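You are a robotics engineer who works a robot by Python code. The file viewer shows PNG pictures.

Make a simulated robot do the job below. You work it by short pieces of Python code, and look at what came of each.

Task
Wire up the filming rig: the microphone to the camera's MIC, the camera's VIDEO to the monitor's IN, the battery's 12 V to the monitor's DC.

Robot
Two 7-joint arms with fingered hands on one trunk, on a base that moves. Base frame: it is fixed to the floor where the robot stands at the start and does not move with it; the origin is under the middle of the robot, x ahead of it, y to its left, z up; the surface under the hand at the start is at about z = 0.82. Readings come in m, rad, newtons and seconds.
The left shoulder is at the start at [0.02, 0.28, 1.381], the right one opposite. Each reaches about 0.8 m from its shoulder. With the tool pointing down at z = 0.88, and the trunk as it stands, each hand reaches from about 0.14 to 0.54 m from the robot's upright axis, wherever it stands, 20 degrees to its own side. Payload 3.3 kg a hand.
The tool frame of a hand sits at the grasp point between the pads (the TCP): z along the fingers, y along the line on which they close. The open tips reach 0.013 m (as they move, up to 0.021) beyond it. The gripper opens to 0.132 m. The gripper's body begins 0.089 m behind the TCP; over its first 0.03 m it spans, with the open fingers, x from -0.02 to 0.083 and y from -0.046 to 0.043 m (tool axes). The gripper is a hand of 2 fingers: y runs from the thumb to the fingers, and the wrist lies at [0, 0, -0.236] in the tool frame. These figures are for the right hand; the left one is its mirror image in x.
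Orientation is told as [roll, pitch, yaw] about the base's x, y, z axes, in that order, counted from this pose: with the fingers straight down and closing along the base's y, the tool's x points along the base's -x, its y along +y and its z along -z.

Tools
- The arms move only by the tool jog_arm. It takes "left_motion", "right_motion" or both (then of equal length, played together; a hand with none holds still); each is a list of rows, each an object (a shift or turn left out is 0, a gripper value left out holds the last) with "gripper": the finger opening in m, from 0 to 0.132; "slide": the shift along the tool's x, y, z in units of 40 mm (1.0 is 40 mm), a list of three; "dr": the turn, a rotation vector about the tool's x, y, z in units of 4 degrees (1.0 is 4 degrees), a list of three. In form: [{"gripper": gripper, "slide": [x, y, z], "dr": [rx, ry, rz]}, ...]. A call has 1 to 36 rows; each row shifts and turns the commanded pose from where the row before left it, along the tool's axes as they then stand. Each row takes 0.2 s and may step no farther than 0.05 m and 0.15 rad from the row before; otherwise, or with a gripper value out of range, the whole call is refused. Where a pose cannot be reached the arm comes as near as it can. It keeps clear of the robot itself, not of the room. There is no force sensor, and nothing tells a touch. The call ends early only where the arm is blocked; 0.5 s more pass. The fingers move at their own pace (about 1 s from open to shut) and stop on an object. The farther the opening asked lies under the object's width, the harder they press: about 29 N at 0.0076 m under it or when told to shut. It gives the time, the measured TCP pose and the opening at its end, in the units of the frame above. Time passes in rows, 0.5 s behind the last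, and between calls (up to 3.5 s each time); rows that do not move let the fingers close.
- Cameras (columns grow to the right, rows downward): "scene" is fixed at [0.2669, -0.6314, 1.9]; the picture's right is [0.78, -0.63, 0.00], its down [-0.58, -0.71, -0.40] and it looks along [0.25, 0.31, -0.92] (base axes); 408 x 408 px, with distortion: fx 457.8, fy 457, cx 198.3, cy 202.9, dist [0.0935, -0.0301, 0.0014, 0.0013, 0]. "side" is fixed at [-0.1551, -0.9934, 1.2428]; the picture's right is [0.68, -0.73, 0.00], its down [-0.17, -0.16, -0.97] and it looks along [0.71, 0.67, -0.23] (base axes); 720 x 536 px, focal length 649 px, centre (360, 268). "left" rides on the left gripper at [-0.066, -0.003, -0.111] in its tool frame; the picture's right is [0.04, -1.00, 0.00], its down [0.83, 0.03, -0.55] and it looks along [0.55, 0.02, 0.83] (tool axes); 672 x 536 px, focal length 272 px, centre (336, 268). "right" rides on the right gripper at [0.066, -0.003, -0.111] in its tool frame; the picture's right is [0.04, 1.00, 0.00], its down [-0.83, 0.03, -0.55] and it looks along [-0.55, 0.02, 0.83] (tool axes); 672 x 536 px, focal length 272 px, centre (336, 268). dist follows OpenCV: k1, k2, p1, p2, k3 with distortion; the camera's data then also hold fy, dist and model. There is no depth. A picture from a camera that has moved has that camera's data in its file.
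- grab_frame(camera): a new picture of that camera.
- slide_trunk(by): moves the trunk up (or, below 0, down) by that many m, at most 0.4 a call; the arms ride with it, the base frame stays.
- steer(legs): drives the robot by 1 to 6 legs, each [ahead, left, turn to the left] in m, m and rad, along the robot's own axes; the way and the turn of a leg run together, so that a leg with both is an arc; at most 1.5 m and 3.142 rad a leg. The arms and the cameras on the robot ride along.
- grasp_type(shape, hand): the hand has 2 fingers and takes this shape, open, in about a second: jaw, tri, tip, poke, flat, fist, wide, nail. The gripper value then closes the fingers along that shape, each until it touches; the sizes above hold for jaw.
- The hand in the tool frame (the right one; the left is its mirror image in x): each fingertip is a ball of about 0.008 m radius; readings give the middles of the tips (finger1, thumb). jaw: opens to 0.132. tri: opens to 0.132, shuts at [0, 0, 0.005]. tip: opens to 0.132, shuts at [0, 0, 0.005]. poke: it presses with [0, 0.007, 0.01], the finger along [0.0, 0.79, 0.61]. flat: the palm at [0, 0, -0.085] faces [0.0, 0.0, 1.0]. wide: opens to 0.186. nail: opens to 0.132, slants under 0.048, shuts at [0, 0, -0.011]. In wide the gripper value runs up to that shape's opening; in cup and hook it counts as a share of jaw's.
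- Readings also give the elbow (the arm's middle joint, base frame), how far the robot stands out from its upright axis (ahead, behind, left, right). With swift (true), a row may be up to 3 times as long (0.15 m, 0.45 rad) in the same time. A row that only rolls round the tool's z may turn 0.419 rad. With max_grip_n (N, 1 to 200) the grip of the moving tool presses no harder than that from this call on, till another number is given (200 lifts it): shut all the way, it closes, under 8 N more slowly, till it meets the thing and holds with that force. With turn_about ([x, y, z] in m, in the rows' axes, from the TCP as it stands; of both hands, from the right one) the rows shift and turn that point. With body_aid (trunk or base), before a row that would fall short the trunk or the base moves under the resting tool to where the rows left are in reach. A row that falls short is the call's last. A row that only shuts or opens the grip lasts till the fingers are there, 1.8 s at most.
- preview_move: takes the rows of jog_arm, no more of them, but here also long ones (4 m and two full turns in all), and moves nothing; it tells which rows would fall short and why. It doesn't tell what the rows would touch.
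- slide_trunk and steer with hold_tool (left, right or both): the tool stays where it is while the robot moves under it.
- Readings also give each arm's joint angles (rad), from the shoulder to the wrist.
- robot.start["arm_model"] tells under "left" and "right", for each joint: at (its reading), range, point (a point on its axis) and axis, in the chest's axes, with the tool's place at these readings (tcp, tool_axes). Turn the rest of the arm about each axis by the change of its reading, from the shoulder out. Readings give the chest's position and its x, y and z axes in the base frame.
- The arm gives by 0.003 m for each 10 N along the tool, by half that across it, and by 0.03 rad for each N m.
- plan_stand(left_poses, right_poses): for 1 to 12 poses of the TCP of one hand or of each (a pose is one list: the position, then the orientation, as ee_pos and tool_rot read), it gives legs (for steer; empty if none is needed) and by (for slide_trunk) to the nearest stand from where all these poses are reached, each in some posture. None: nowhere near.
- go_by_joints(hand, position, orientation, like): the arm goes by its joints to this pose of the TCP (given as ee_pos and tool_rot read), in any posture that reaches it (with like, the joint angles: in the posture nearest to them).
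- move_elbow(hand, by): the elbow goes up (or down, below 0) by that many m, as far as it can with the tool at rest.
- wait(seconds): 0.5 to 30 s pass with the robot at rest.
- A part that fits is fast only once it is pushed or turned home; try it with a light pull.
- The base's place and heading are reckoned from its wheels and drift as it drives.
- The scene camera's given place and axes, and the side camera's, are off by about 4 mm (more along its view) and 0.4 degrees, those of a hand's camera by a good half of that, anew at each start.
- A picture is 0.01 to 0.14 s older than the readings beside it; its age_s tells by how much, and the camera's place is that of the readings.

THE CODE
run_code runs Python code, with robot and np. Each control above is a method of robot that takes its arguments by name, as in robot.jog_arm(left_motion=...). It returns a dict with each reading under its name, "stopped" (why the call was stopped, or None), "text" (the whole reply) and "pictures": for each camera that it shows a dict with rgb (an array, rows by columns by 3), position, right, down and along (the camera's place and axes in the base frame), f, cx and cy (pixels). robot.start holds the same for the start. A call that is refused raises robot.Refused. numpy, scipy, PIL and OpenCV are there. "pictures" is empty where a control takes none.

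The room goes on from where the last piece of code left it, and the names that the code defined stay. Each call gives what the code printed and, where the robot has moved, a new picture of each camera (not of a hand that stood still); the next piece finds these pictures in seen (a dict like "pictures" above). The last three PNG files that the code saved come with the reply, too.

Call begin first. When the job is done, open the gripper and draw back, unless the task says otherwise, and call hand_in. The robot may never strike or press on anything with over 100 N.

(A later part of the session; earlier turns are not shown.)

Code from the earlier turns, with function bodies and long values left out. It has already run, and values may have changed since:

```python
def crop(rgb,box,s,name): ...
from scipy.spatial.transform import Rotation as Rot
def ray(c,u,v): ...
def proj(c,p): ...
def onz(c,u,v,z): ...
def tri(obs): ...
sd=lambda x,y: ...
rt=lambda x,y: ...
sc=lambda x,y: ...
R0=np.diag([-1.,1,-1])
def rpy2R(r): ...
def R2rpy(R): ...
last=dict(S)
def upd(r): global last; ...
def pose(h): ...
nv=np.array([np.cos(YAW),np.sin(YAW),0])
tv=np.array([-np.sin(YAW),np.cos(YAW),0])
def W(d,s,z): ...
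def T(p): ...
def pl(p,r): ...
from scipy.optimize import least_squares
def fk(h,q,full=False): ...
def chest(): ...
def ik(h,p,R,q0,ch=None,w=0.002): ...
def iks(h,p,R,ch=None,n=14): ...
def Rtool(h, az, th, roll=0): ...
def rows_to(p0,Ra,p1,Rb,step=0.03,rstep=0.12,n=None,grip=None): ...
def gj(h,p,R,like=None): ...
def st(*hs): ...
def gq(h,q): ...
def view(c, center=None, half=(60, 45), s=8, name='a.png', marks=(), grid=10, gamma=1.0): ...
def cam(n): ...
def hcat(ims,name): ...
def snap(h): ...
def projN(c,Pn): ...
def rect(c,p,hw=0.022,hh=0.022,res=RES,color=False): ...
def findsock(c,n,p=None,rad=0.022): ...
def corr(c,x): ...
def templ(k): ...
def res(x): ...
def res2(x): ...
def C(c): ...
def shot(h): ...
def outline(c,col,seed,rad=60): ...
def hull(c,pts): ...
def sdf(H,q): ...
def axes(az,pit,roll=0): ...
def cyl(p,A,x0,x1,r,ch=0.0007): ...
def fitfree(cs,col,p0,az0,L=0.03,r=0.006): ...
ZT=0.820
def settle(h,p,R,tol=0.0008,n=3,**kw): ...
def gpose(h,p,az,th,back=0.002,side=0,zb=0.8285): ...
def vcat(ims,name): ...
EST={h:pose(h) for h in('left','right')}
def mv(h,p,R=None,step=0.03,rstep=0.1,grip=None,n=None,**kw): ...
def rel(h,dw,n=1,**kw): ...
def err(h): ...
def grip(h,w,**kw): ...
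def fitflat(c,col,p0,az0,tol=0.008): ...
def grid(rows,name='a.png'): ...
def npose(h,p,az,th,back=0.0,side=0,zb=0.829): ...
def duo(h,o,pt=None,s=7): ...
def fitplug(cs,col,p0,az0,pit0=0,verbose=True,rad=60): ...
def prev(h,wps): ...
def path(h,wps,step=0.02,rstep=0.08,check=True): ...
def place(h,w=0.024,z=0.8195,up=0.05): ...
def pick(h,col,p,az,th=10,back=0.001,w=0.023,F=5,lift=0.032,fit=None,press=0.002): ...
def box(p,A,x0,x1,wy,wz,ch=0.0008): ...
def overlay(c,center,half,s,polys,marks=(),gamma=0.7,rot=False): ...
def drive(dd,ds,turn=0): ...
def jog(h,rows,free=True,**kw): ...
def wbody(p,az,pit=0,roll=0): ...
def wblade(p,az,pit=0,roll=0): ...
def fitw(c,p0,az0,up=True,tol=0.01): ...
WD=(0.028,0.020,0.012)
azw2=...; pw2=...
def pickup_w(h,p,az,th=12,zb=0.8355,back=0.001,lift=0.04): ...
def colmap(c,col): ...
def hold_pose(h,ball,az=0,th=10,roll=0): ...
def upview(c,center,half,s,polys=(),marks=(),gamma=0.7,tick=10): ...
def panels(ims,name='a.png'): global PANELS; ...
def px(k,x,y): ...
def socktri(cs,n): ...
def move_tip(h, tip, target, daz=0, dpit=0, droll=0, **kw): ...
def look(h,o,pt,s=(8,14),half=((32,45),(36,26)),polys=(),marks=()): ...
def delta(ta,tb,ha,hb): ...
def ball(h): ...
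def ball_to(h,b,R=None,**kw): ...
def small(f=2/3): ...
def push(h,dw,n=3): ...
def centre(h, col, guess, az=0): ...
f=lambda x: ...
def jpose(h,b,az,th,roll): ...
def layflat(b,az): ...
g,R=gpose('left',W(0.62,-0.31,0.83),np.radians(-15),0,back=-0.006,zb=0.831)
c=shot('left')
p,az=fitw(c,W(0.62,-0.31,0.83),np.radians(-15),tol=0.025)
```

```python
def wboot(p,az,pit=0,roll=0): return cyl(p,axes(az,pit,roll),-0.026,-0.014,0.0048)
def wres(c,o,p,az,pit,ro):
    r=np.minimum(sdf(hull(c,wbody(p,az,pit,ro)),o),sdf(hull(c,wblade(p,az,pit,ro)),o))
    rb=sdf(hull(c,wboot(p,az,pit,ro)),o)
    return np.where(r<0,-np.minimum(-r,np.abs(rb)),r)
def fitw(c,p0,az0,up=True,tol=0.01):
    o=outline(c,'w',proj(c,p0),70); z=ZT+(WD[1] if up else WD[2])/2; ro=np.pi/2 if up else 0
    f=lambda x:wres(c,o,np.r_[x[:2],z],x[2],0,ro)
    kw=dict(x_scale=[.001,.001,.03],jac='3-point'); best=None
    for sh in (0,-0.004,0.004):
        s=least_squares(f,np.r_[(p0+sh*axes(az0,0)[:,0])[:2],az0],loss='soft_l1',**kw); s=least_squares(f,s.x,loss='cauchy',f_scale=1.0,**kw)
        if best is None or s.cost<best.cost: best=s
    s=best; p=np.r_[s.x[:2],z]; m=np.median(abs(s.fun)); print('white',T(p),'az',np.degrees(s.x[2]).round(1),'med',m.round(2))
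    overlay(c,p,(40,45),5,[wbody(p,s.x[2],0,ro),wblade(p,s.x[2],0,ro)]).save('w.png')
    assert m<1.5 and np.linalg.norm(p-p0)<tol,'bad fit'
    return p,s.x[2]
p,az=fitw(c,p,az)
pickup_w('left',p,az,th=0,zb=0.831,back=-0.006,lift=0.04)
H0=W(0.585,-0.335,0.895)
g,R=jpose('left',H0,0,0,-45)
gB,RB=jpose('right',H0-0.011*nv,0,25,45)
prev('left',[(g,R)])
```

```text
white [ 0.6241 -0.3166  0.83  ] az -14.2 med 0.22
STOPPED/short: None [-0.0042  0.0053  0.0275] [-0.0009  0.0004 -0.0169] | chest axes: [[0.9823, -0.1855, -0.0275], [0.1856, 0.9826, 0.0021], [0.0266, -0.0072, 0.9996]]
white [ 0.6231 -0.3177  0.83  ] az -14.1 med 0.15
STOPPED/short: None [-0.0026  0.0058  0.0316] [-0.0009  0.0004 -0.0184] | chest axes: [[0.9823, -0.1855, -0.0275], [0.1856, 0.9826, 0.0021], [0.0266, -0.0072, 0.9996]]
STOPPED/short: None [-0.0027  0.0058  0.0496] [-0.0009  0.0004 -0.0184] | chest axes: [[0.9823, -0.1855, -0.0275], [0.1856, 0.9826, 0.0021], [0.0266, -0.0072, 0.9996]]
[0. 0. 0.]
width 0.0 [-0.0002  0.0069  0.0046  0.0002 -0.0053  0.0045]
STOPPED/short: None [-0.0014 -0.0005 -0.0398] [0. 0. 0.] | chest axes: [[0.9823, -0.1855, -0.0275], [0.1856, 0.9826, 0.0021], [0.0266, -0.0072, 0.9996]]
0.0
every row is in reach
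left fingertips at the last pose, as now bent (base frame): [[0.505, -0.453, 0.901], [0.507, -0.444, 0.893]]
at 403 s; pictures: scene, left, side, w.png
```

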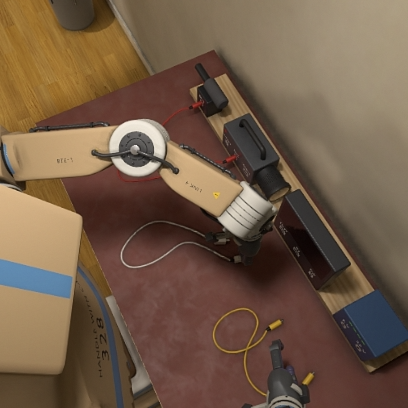

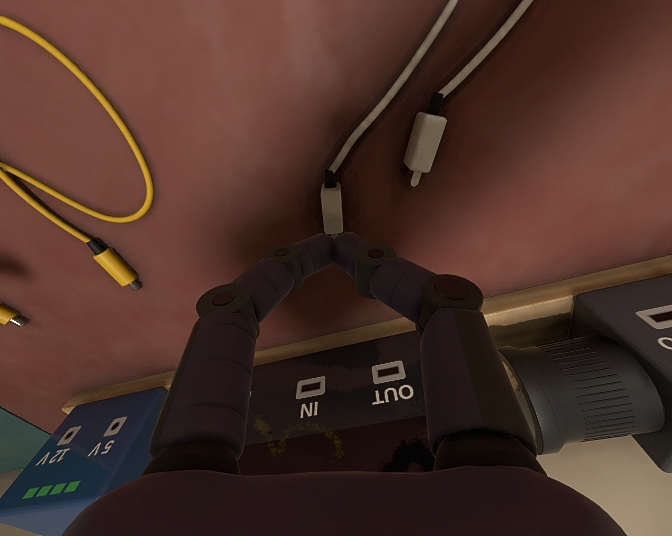

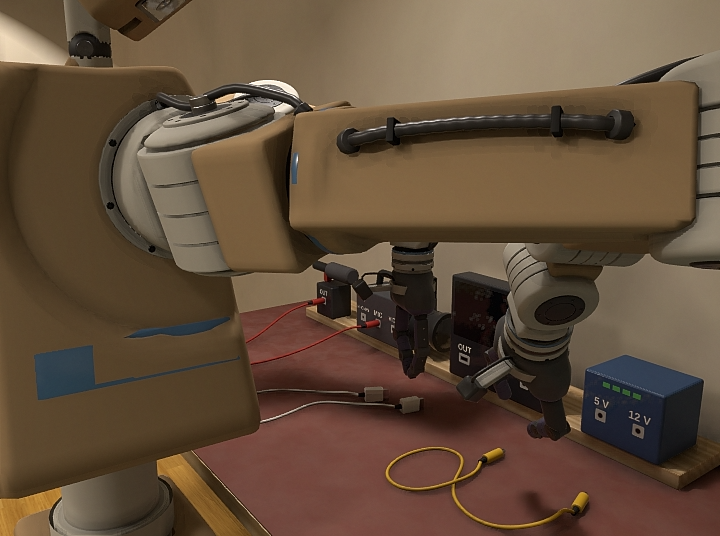

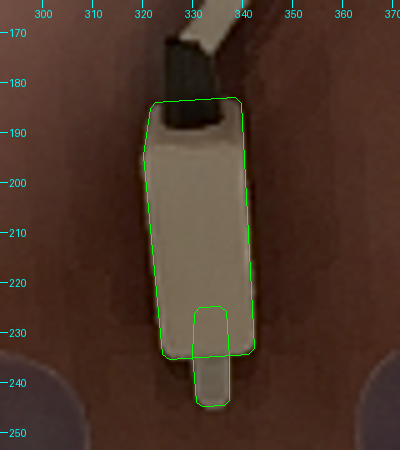

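```python
st('left')
p0,R0_=EST['left']
print(robot.preview_move(left_motion=rows_to(p0,R0_,p0+np.array([0.003,-0.005,-0.05]),R0_,step=0.01))['text'])
class Short(Exception): pass
_jog=jog
def jog(h,rows,free=True,**kw):
    r=_jog(h,rows,free,**kw)
    if r.get('stopped'): print(r['text'][:400]); raise Short()
    return r
```

```text
left T [ 0.6248 -0.3139  0.8858] rpy [0.001 0.    2.671] w 0.0 q [ 1.787 -0.33  -2.1    0.916 -1.189  0.497  1.012] el [ 0.4761 -0.1616  1.2374]
left hand would fall short: row 2, 3, 4, 5, 6 (row 2: the arm would meet the robot's body; short by 0.008 m and 0.0 rad; the last pose is in reach with the trunk moved by -0.3 m; with body_aid the robot looks for a place from which the rows are in reach)
left fingertips at the last pose, as now bent (base frame): [[0.549, -0.446, 0.832], [0.554, -0.435, 0.833]]
at 403 s; pictures: scene, side
```

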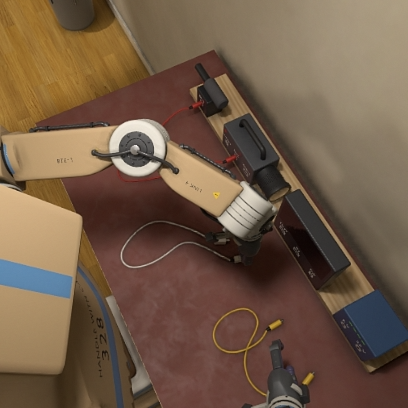

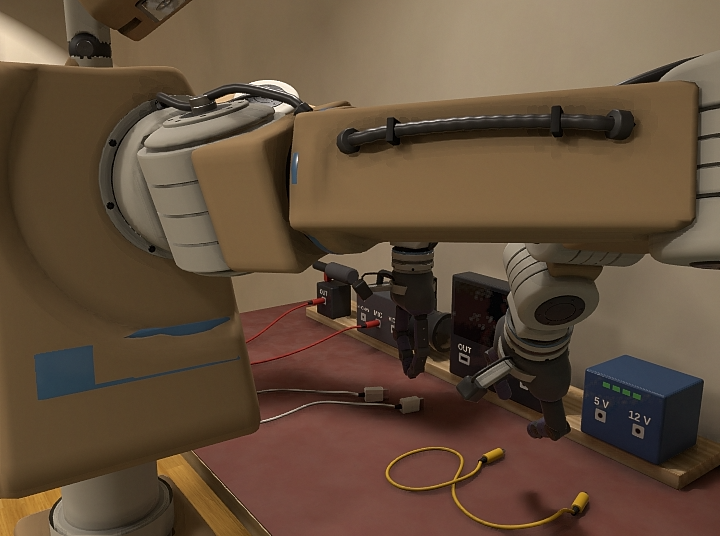

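```python
grip('left',0.026)
mv('right',W(0.58,-0.50,0.93))
drive(0.001,-0.06)
g,R=gpose('left',p,az,0,back=-0.006,zb=0.831)
mv('left',g+[0,0,0.05],R); c=shot('left'); p,az=fitw(c,p,az,tol=0.02)
pickup_w('left',p,az,th=0,zb=0.831,back=-0.006,lift=0.04); st('left')
g,R=jpose('left',H0,0,0,-45)
mv('left',g,R,step=0.015,rstep=0.07); print(last['left_gripper_width'])
prev('right',[(gB-0.06*RB[:,2],RB),(gB,RB)])
```

```text
width 0.0255 [-0.0005  0.0207  0.0047 -0.0002 -0.021   0.0045]
base [ 0.1925 -0.3955  0.    ] 1.26 None
white [ 0.6242 -0.3151  0.83  ] az -13.6 med 0.21
white [ 0.6232 -0.3173  0.83  ] az -13.8 med 0.21
[-0.0005  0.0004 -0.0004]
width 0.0089 [ 0.0005  0.0132  0.005  -0.0005 -0.011   0.0043]
0.0088
left T [ 0.63   -0.3181  0.8754] rpy [ 0.004 -0.002  2.694] w 0.0088 q [ 1.768 -0.112 -2.026  1.138 -1.199  0.353  1.018] el [ 0.4985 -0.1655  1.2428]
0.0088
every row is in reach
right fingertips at the last pose, as now bent (base frame): [[0.498, -0.426, 0.913], [0.49, -0.463, 0.876]]
at 417 s; pictures: scene, left, side, w.png
```

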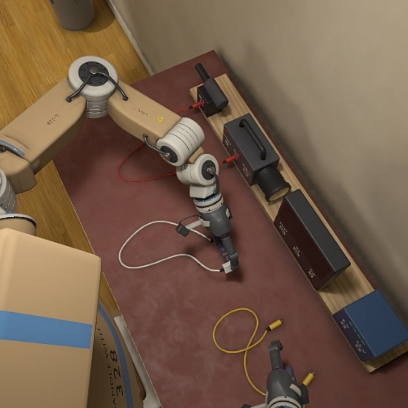

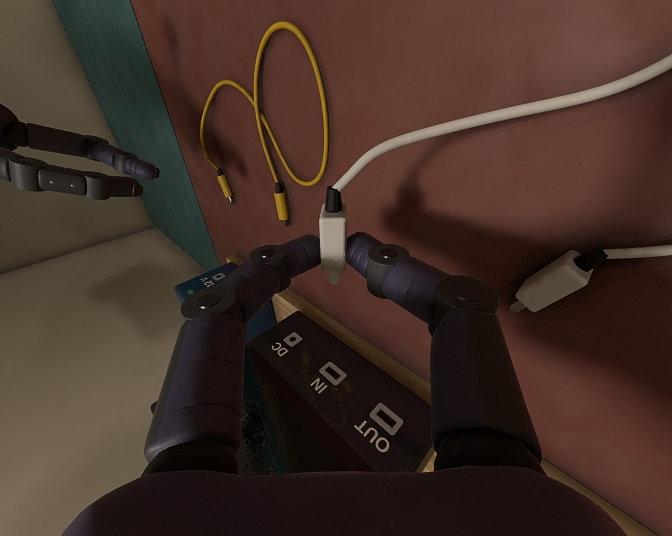

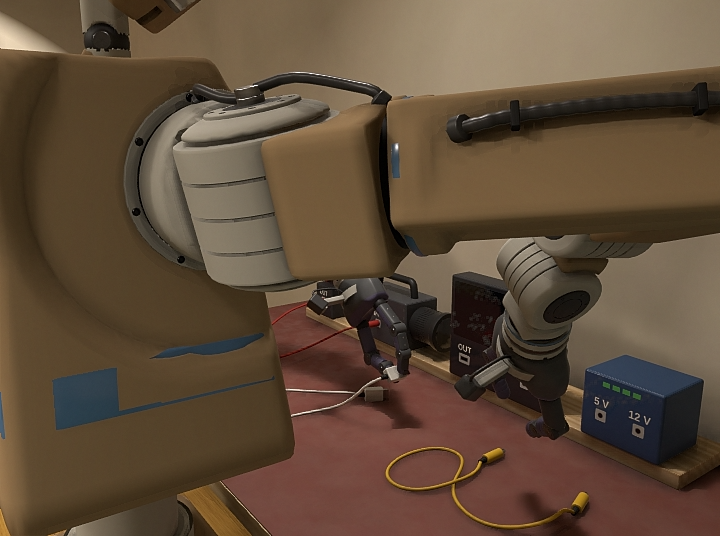

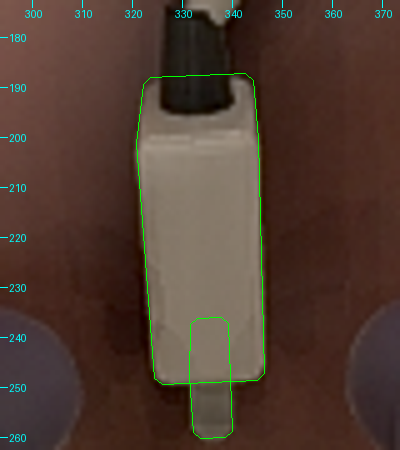

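```python
mv('right',gB-0.08*RB[:,2],RB,grip=0.036); mv('right',gB-0.04*RB[:,2],RB,step=0.01)
def fitw6(cs,x0,show=True):
    ol=[outline(c,'w',proj(c,x0[:3]-0.004*nv),70) for c in cs]
    f=lambda x:np.r_[np.concatenate([wres(c,o,x[:3],x[3],x[4],x[5]) for c,o in zip(cs,ol)]),(x[3:]-x0[3:])/0.03]
    kw=dict(x_scale=[.001]*3+[.03]*3,jac='3-point')
    s=least_squares(f,x0,loss='soft_l1',**kw); s=least_squares(f,s.x,loss='cauchy',f_scale=.7,**kw); x=s.x
    print('white',T(x[:3]),'az,pit,roll',np.degrees(x[3:]).round(1),'med',np.median(abs(s.fun)).round(2))
    if show: panels([upview(c,x[:3],(48,50),7,[wbody(x[:3],*x[3:]),wblade(x[:3],*x[3:])]) for c in cs])
    return x
a=shot('right'); b=shot('left')
xw=fitw6([a,b],np.r_[H0-0.006*nv,0,0,np.pi/4]); print(T(H0))
```

```text
white [ 0.5781 -0.3303  0.9032] az,pit,roll [ 8.1 18.7 42.4] med 3.64
[ 0.585 -0.335  0.895]
at 420 s; pictures: scene, right, side, a.png
```

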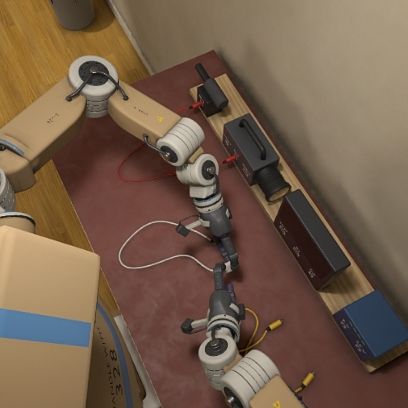

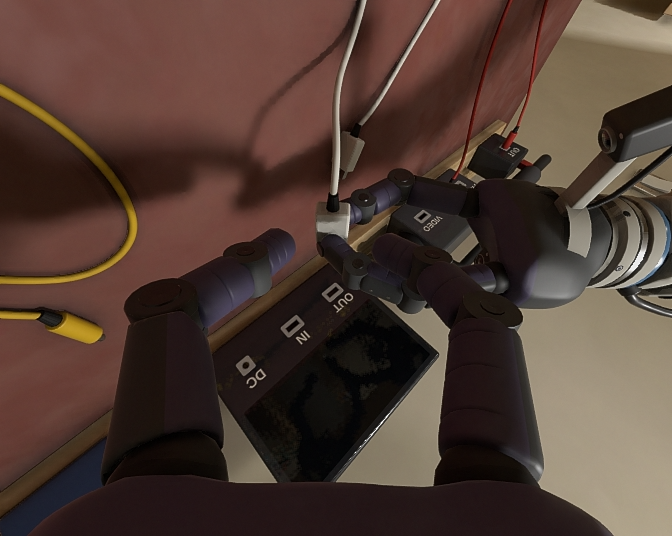

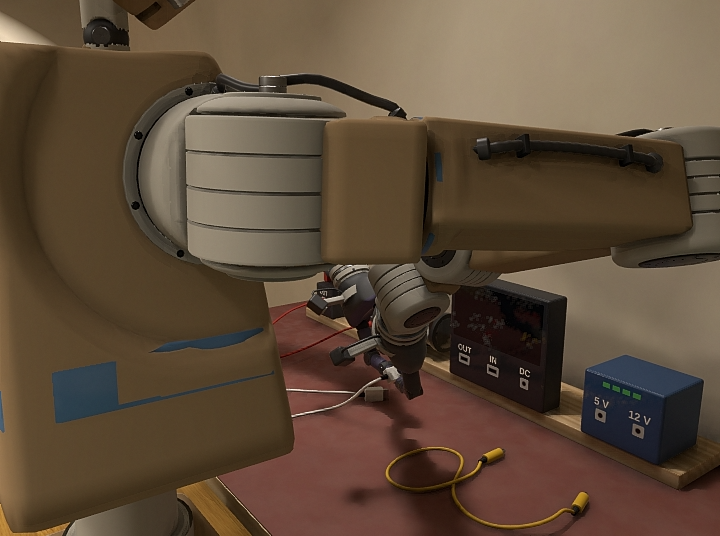

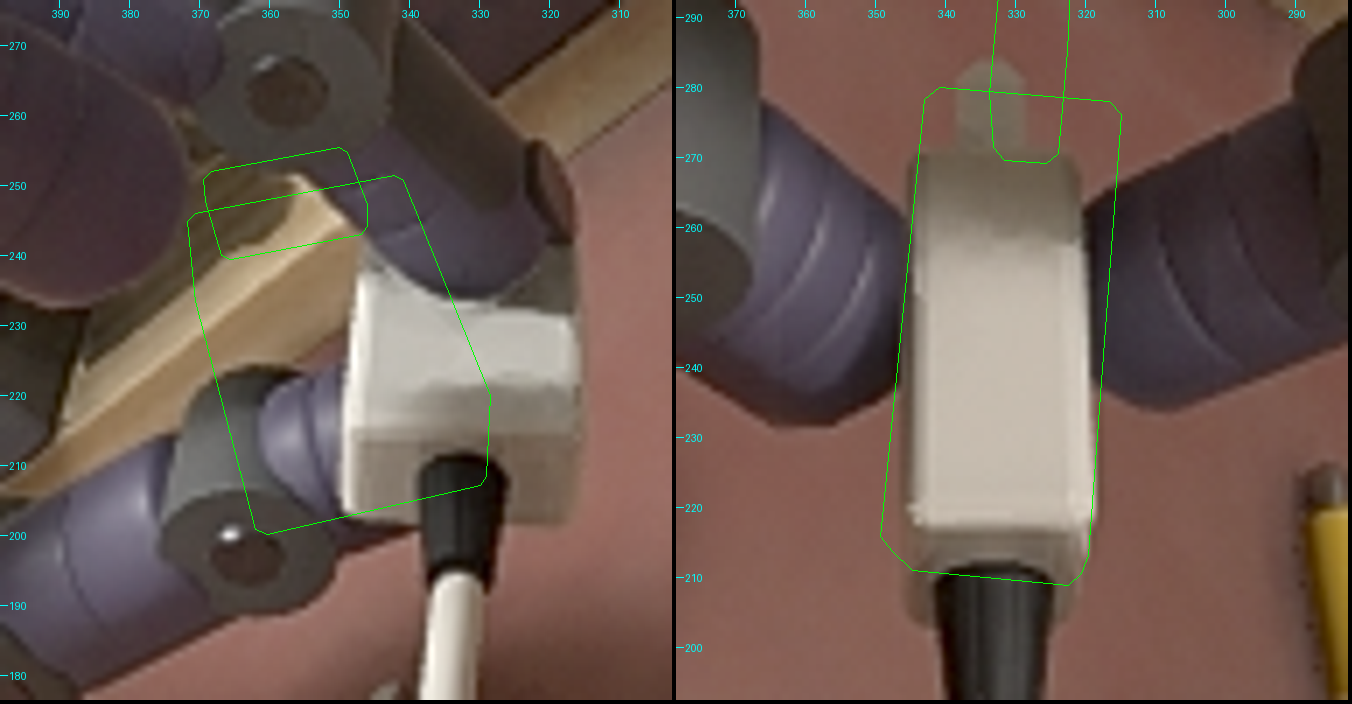

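```python
def fitpts(cs,obs,x0,show=True,half=(48,50),s=7):
    ob=[(cs[k],np.array(px(k,x,y)),np.array(m)) for k,x,y,m in obs]
    f=lambda x:np.concatenate([proj(c,x[:3]+axes(*x[3:])@m)-uv for c,uv,m in ob]+[(x[3:]-x0[3:])/0.15])
    r=least_squares(f,x0,x_scale=[.001]*3+[.03]*3,jac='3-point',loss='soft_l1'); x=r.x
    print('white',T(x[:3]),'az,pit,roll',np.degrees(x[3:]).round(1),'res',np.round(r.fun[:-3],1))
    if show: panels([upview(c,x[:3],half,s,[wbody(x[:3],*x[3:]),wblade(x[:3],*x[3:])]) for c in cs])
    return x
def K(sx,sy,sz): return [sx*0.014,sy*0.010,sz*0.006]
xw=fitpts([a,b],[(0,341,430,K(-1,1,1)),(0,582,434,K(-1,-1,1)),(0,341,520,K(-1,1,-1)),(0,579,527,K(-1,-1,-1)),(0,360,243,K(1,1,1)),
 (1,908,527,K(-1,1,-1)),(1,1096,524,K(-1,1,1)),(1,908,153,K(1,1,-1)),(1,1080,152,K(1,1,1)),(1,905,624,K(-1,-1,-1)),(1,1074,624,K(-1,-1,1))],np.r_[H0-0.006*nv,0,0,np.pi/4])
```

```text
white [ 0.5802 -0.3375  0.8946] az,pit,roll [-1.3  2.3 46.1] res [ 0.4  4.  -0.7  2.9  0.6  2.   0.5  1.5  0.1  8.1  1.8 -0.6  0.5 -1.3  0.5  0.6  0.2  0.2  0.6 -2.7  0.2 -2.9]
at 420 s; pictures: a.png
```

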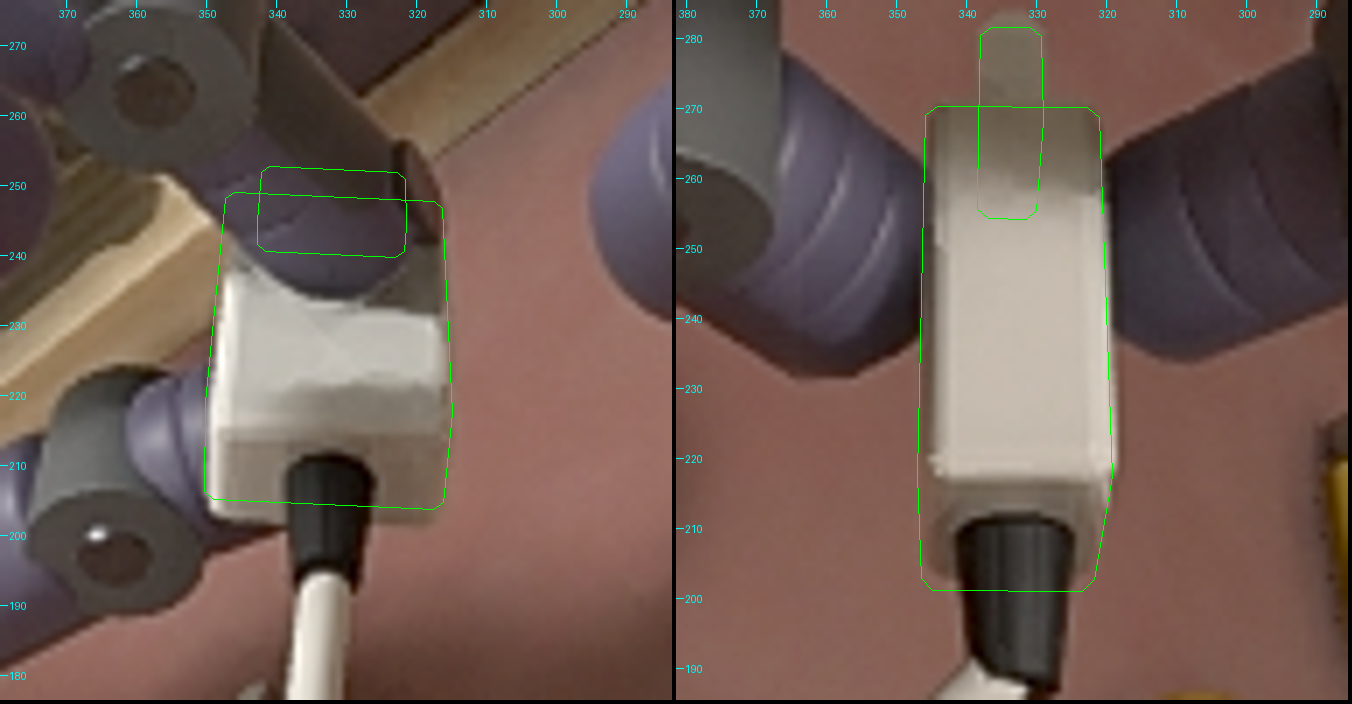

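```python
Aw=axes(np.radians(-1),np.radians(1),np.radians(45.5))
def RB_from(Aw,th): return Aw@Rot.from_euler('y',-np.radians(th)).as_matrix()@R0
RB=RB_from(Aw,25); bB=xw[:3]-0.006*Aw[:,0]; gB=bB-0.005*RB[:,2]
mv('right',gB-0.02*RB[:,2],RB,step=0.007); mv('right',gB,RB,step=0.005,free=False); print(err('right'))
a=shot('right'); b=shot('left')
def tipsw(h):
    p,R=pose(h); return [p+R@np.array(t) for t in last[h+'_fingertips']]
panels([upview(c,xw[:3],(55,50),6,marks=tipsw('right')) for c in (a,b)])
```

```text
[0.0004 0.0001 0.0011]
at 424 s; pictures: scene, right, side, a.png
```

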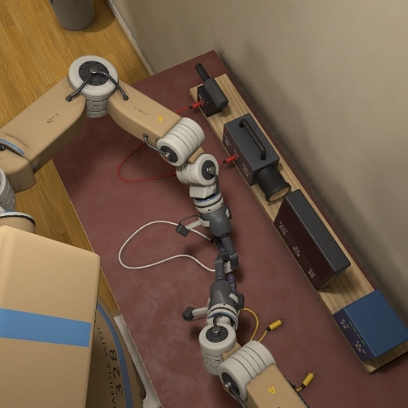

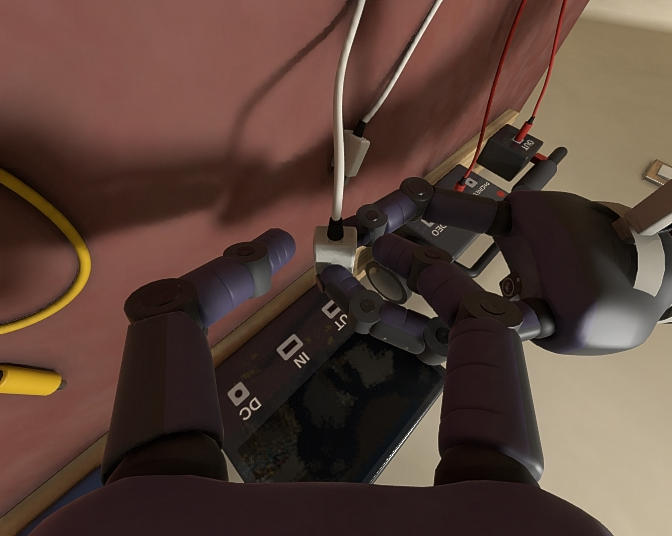

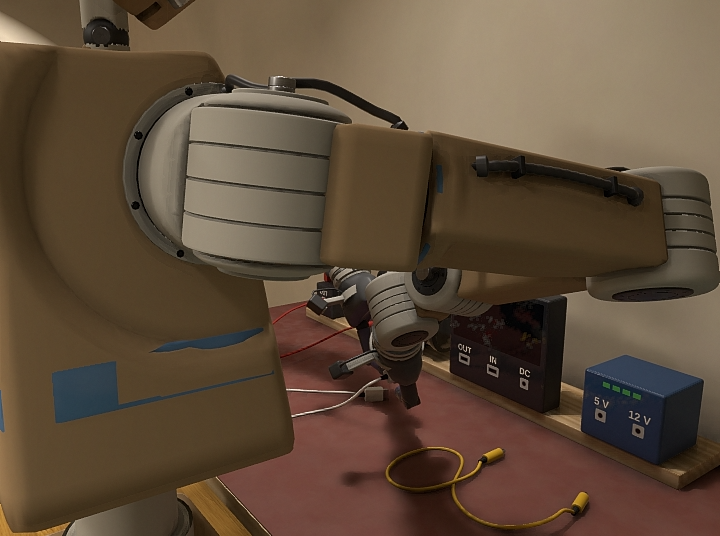

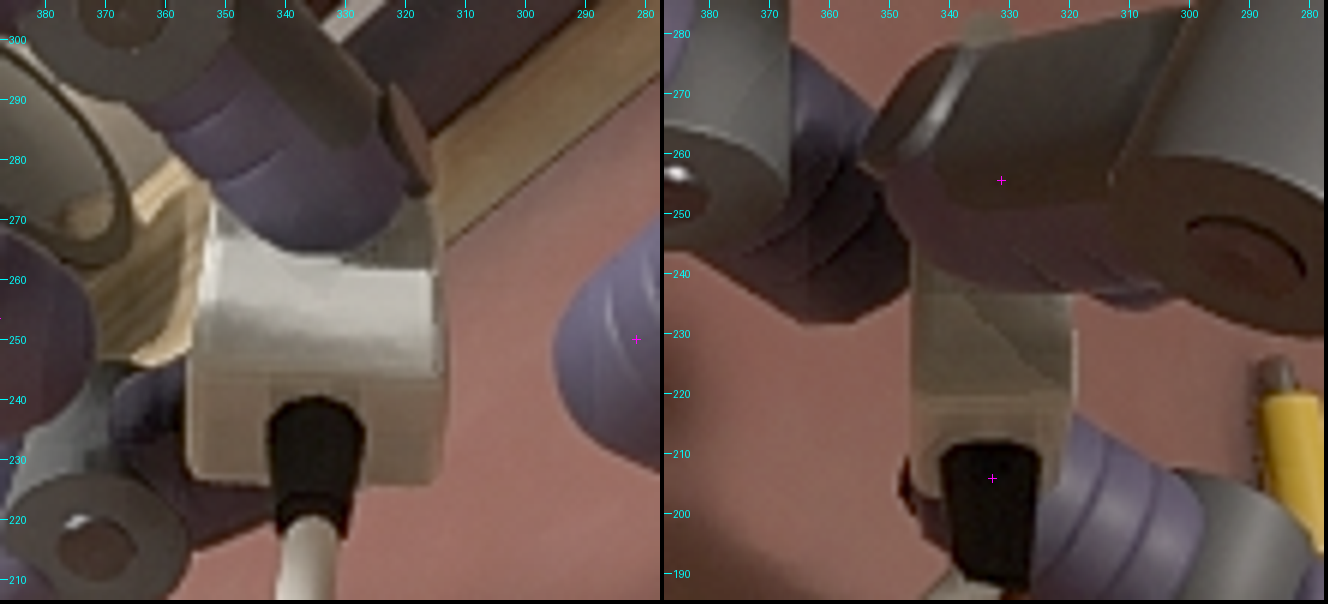

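```python
grip('right',0.0,max_grip_n=14); print(err('right'),err('left'))
assert last['right_gripper_width']>0.010
grip('left',0.026); print(last['right_gripper_width'])
pA,RA_=EST['left']
rel('left',0.018*Aw[:,0]-0.006*RA_[:,2],n=4); rel('left',0.005*Aw[:,0]-0.06*RA_[:,2],n=5); print(last['right_gripper_width'])
a=shot('right'); b=shot('left')
panels([upview(c,xw[:3],(55,50),6,marks=tipsw('right')) for c in (a,b)])
```

```text
width 0.0154 [-0.0005  0.0153  0.0045 -0.0001 -0.016   0.0045]
[0.0005 0.0004 0.0007] [ 0.0007 -0.0009 -0.0003]
width 0.0274 [-0.0002  0.0211  0.0048  0.0006 -0.0211  0.004 ]
0.015
0.015
at 429 s; pictures: scene, right, left, side, a.png
```

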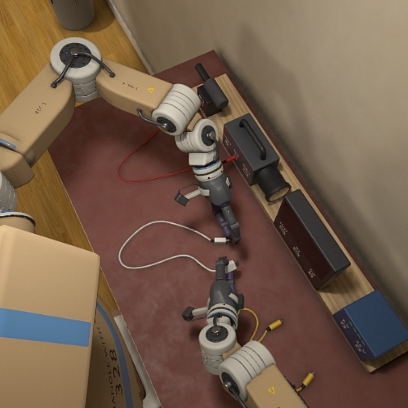

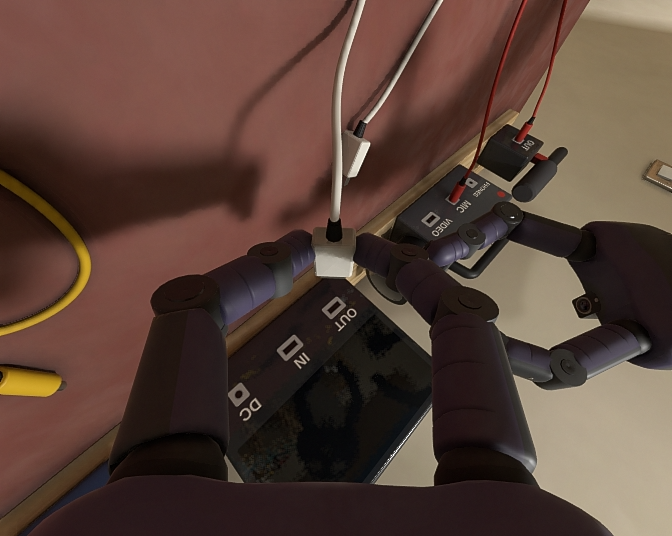

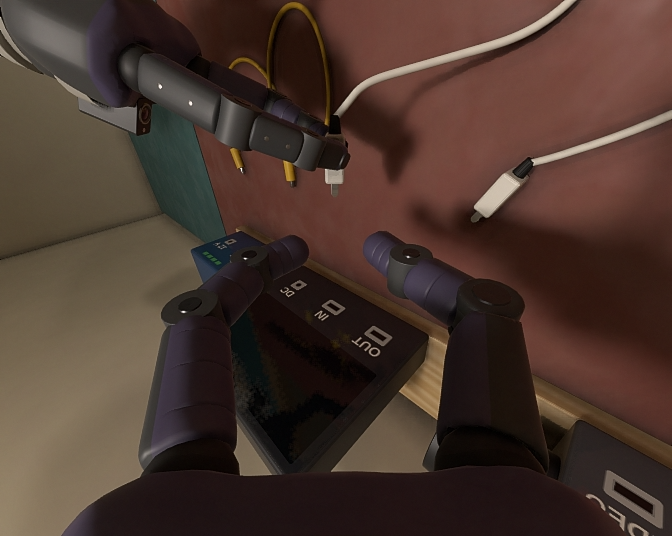

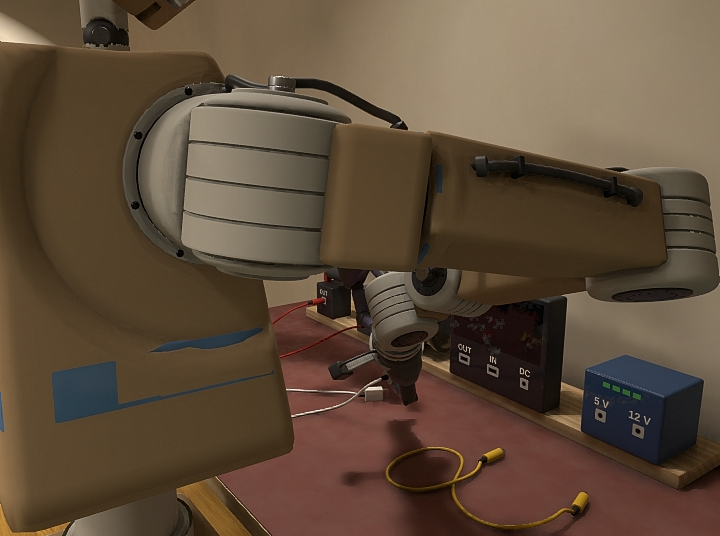

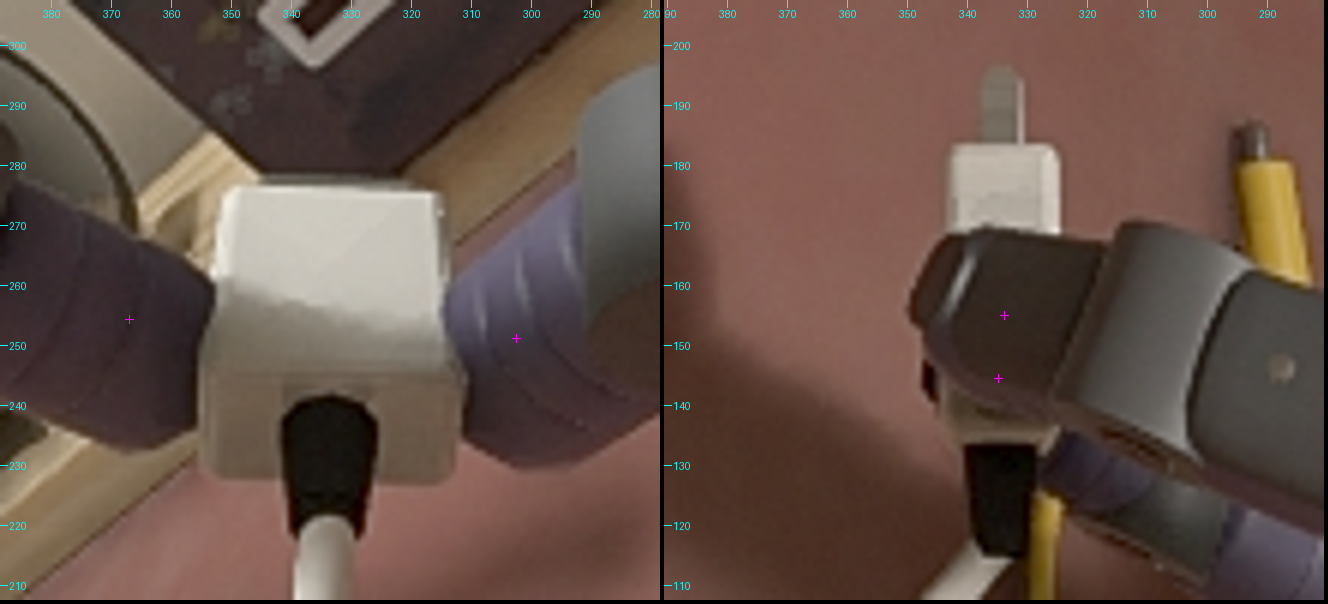

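```python
mv('left',W(0.60,-0.20,0.95),Rtool('left',-50,35),grip=0.045)
g,R=jpose('right',W(0.60,-0.42,0.89),0,25,0)
mv('right',g,R,step=0.015,rstep=0.07); print(last['right_gripper_width'])
drive(0.0,0.115)
g,R=jpose('right',W(0.66,-0.375,0.878),0,25,0); mv('right',g,R,step=0.015)
c=shot('right'); f=findsock(c,'IN'); print(f[1],T(f[2]))
wl=[(W(0.64,-0.20,0.93),Rtool('left',-70,48)),(W(0.662,-0.255,0.893),Rtool('left',-73,50))]
prev('left',wl); st()
```

```text
0.0155
base [ 0.1937 -0.2785  0.    ] 1.43 None
0.9479752 [ 0.7355 -0.3724  0.8757]
every row is in reach
left fingertips at the last pose, as now bent (base frame): [[0.567, -0.392, 0.89], [0.628, -0.387, 0.89]]
left T [ 0.5996 -0.0875  0.9499] rpy [0.002 0.611 2.072] w 0.0456 q [ 1.766  0.944 -1.785  2.196 -0.873 -0.171  0.316] el [0.3976 0.2259 1.228 ]
right T [ 0.6587 -0.3751  0.8795] rpy [-0.001 -0.435 -0.203] w 0.0155 q [ 1.827  0.082 -2.061  1.712 -1.103 -0.271  1.637] el [ 0.5105 -0.5543  1.2529]
at 439 s; pictures: scene, right, left, side
```

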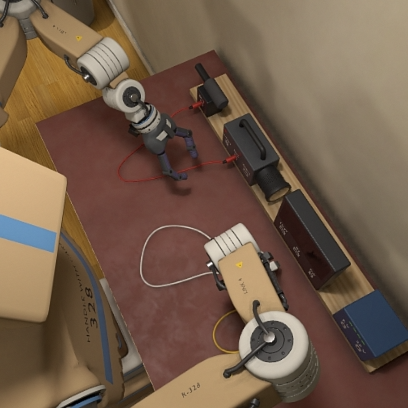

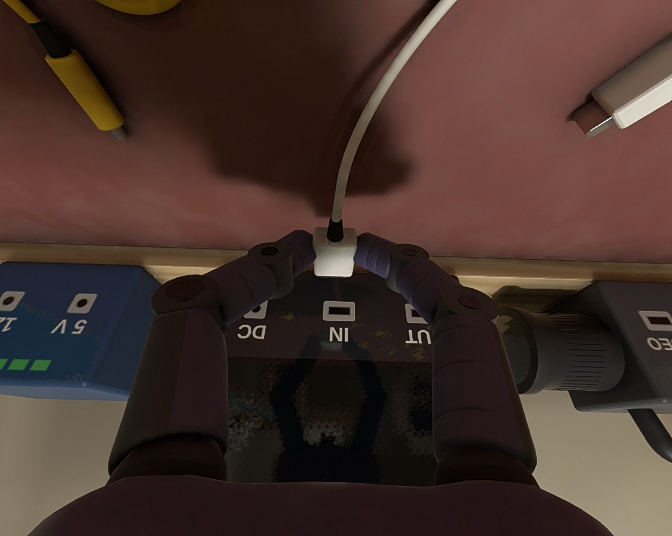

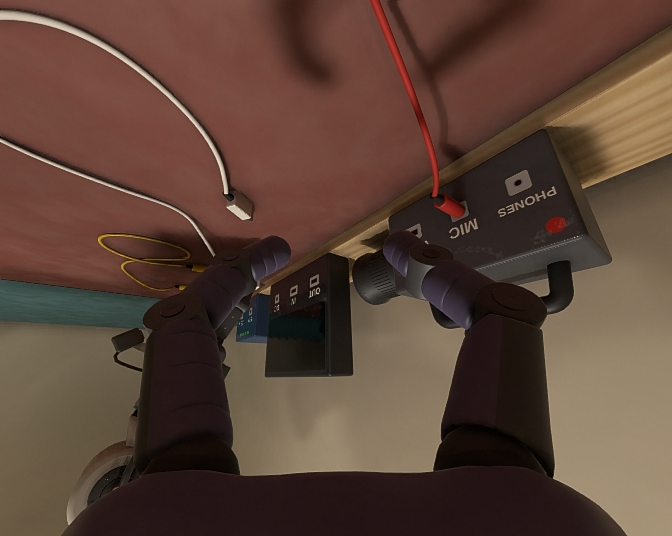

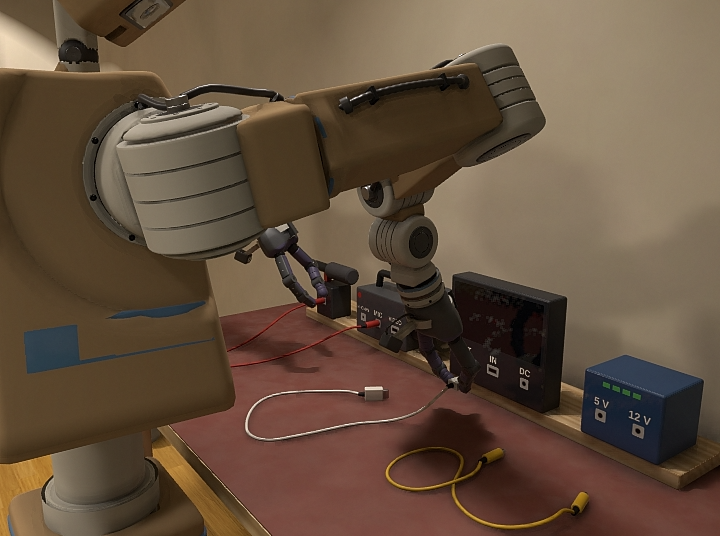

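```python
path('left',wl,step=0.03,rstep=0.1,check=False)
sI=f[2].copy()
g,R=jpose('right',sI-0.043*nv,0,25,0); mv('right',g,R,step=0.007)
a,b=look('right','left',sI-0.012*nv,s=(8,12),half=((40,45),(42,30))); so=socktri([a,b],'IN')
```

```text
[ 0.6406 -0.2006  0.9299] 0.0456
[ 0.6617 -0.256   0.8933] 0.0456
w 0.0155 err [ 0.0002 -0.0008 -0.0003]
scores [0.95, 0.57]
socket [ 0.7366 -0.3717  0.876 ] [array([0. , 1.6]), array([-0.5, -0.9])]
at 443 s; pictures: scene, right, left, side, a.png
```

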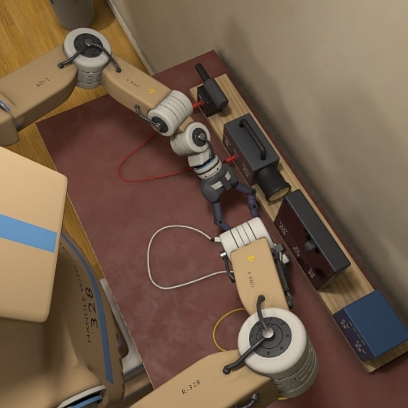

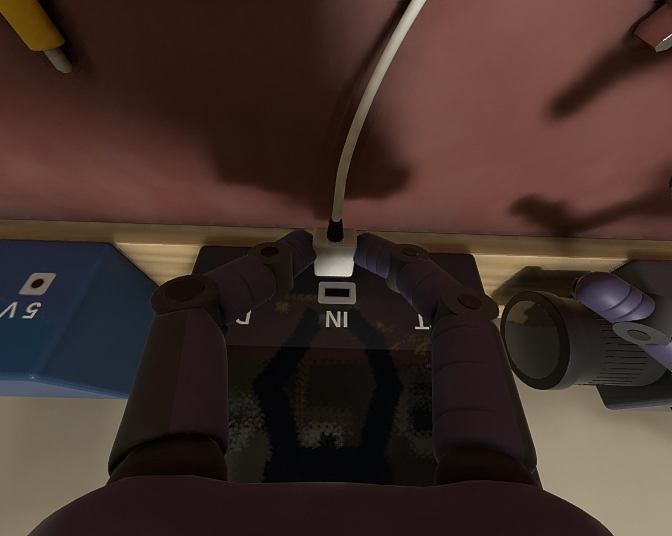

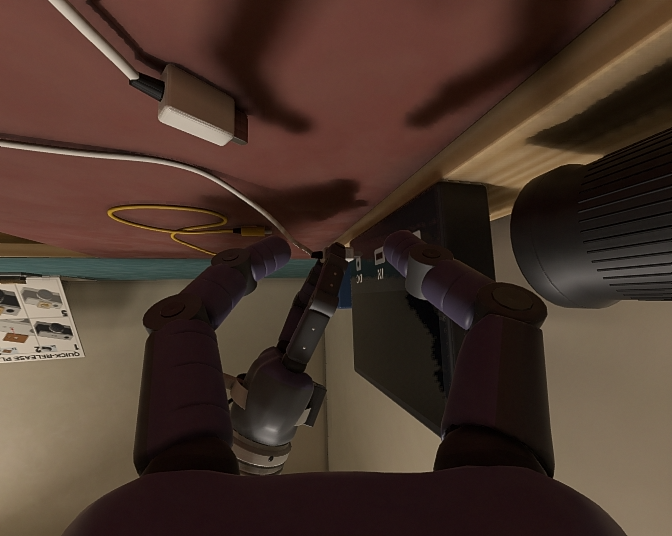

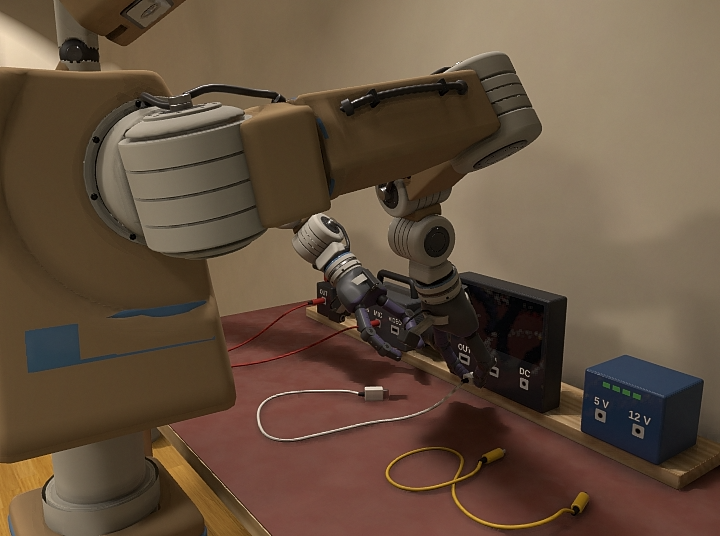

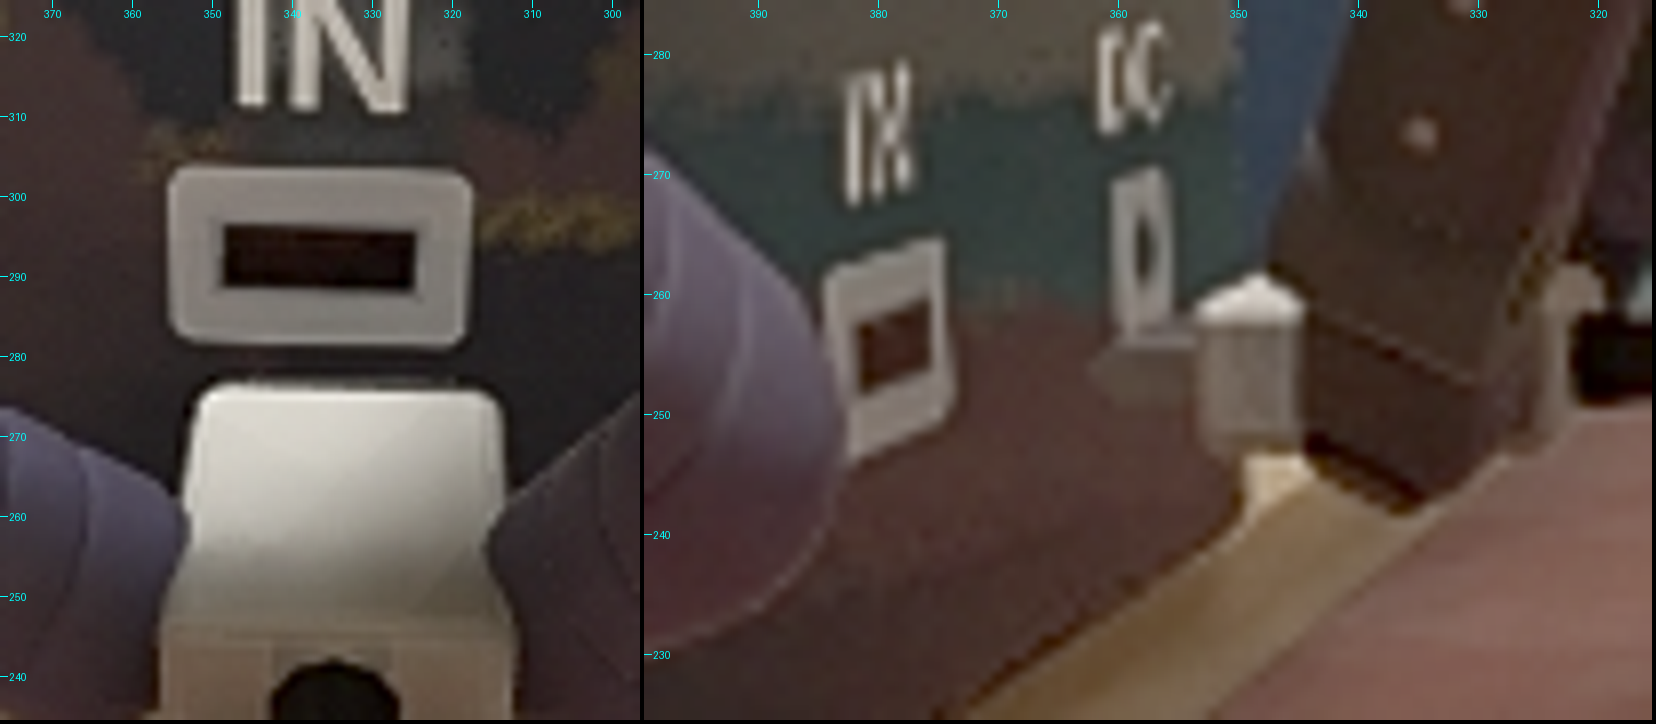

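```python
def anchor(cs,uvs):
    p,r=tri([(c,*uv) for c,uv in zip(cs,uvs)]); out=[]
    for c,uv in zip(cs,uvs):
        o,d=ray(c,*uv); k=dict(c); k['position']=o+(p-(o+d*((p-o)@d))); out.append(k)
    print('hole',T(p),r); return p,out
so,(a2,b2)=anchor([a,b],[px(0,319.3,258.5),px(1,894,347)])
# roll of the slot as the own camera sees it
def onface(c,uv,d0): 
    o,d=ray(c,*uv); return o+d*((d0-o@nv)/(d@nv))
e=[T(onface(a2,px(0,*q),so@nv)) for q in [(170,166),(472,172),(170,343),(466,348)]]; print(np.array(e))
xw=fitpts([a2,b2],[(0,198,383,K(1,1,1)),(0,503,389,K(1,-1,1)),(0,160,632,K(-1,1,1)),(0,517,636,K(-1,-1,1)),
  (1,1196,320,K(1,1,1)),(1,1198,447,K(1,1,-1)),(1,1262,274,K(1,-1,1)),(1,1548,452,K(-1,1,-1)),(1,1602,266,K(-1,-1,1)),(1,1091,372,[0.0235,0.007,0])],np.r_[so-0.037*nv,0,0,0],half=(34,30),s=11)
tip=xw[:3]+0.0235*axes(*xw[3:])[:,0]; print('delta',T(so-tip))
```

```text
hole [ 0.7377 -0.3718  0.8755] [array([0. , 1.8]), array([-0.5, -1. ])]
[[ 0.7377 -0.3603  0.8829]
 [ 0.7377 -0.3833  0.8832]
 [ 0.7377 -0.36    0.8675]
 [ 0.7377 -0.3836  0.868 ]]
white [ 0.696  -0.3749  0.8743] az,pit,roll [ 0.4 -0.8 -0.5] res [-0.   0.1  0.2  0.   0.3  0.4 -0.6 -0.3  0.7  1.2  0.1 -1.2 -0.4  0.5 -0.5 -0.8 -0.1  0.2  0.2 -0.4]
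delta [0.0182 0.003  0.0015]
at 443 s; pictures: a.png
```

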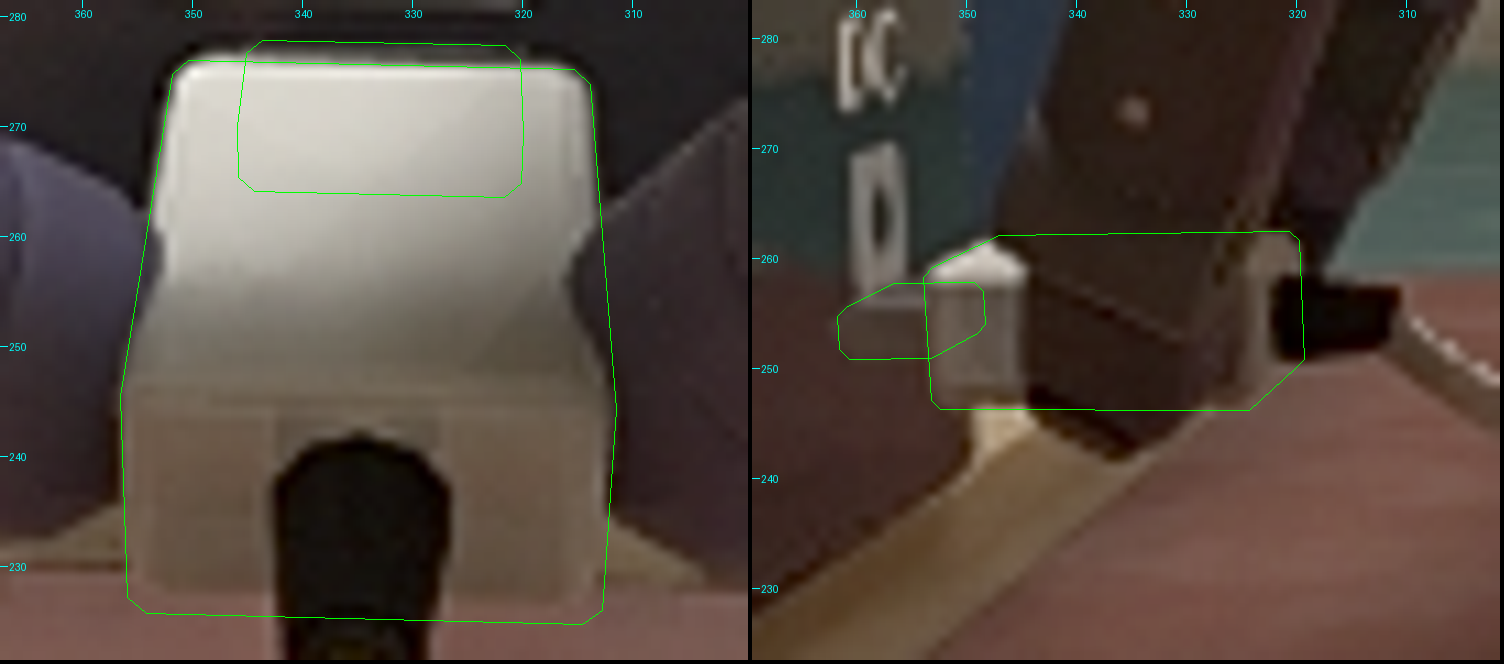

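```python
rel('right',(so-tip)-0.0035*nv,n=5,free=False)
a,b=look('right','left',so-0.004*nv,s=(9,16),half=((36,36),(27,20)))
```

```text
w 0.0155 err [-0.0016 -0.0028 -0.0005]
at 444 s; pictures: scene, right, side, a.png
```

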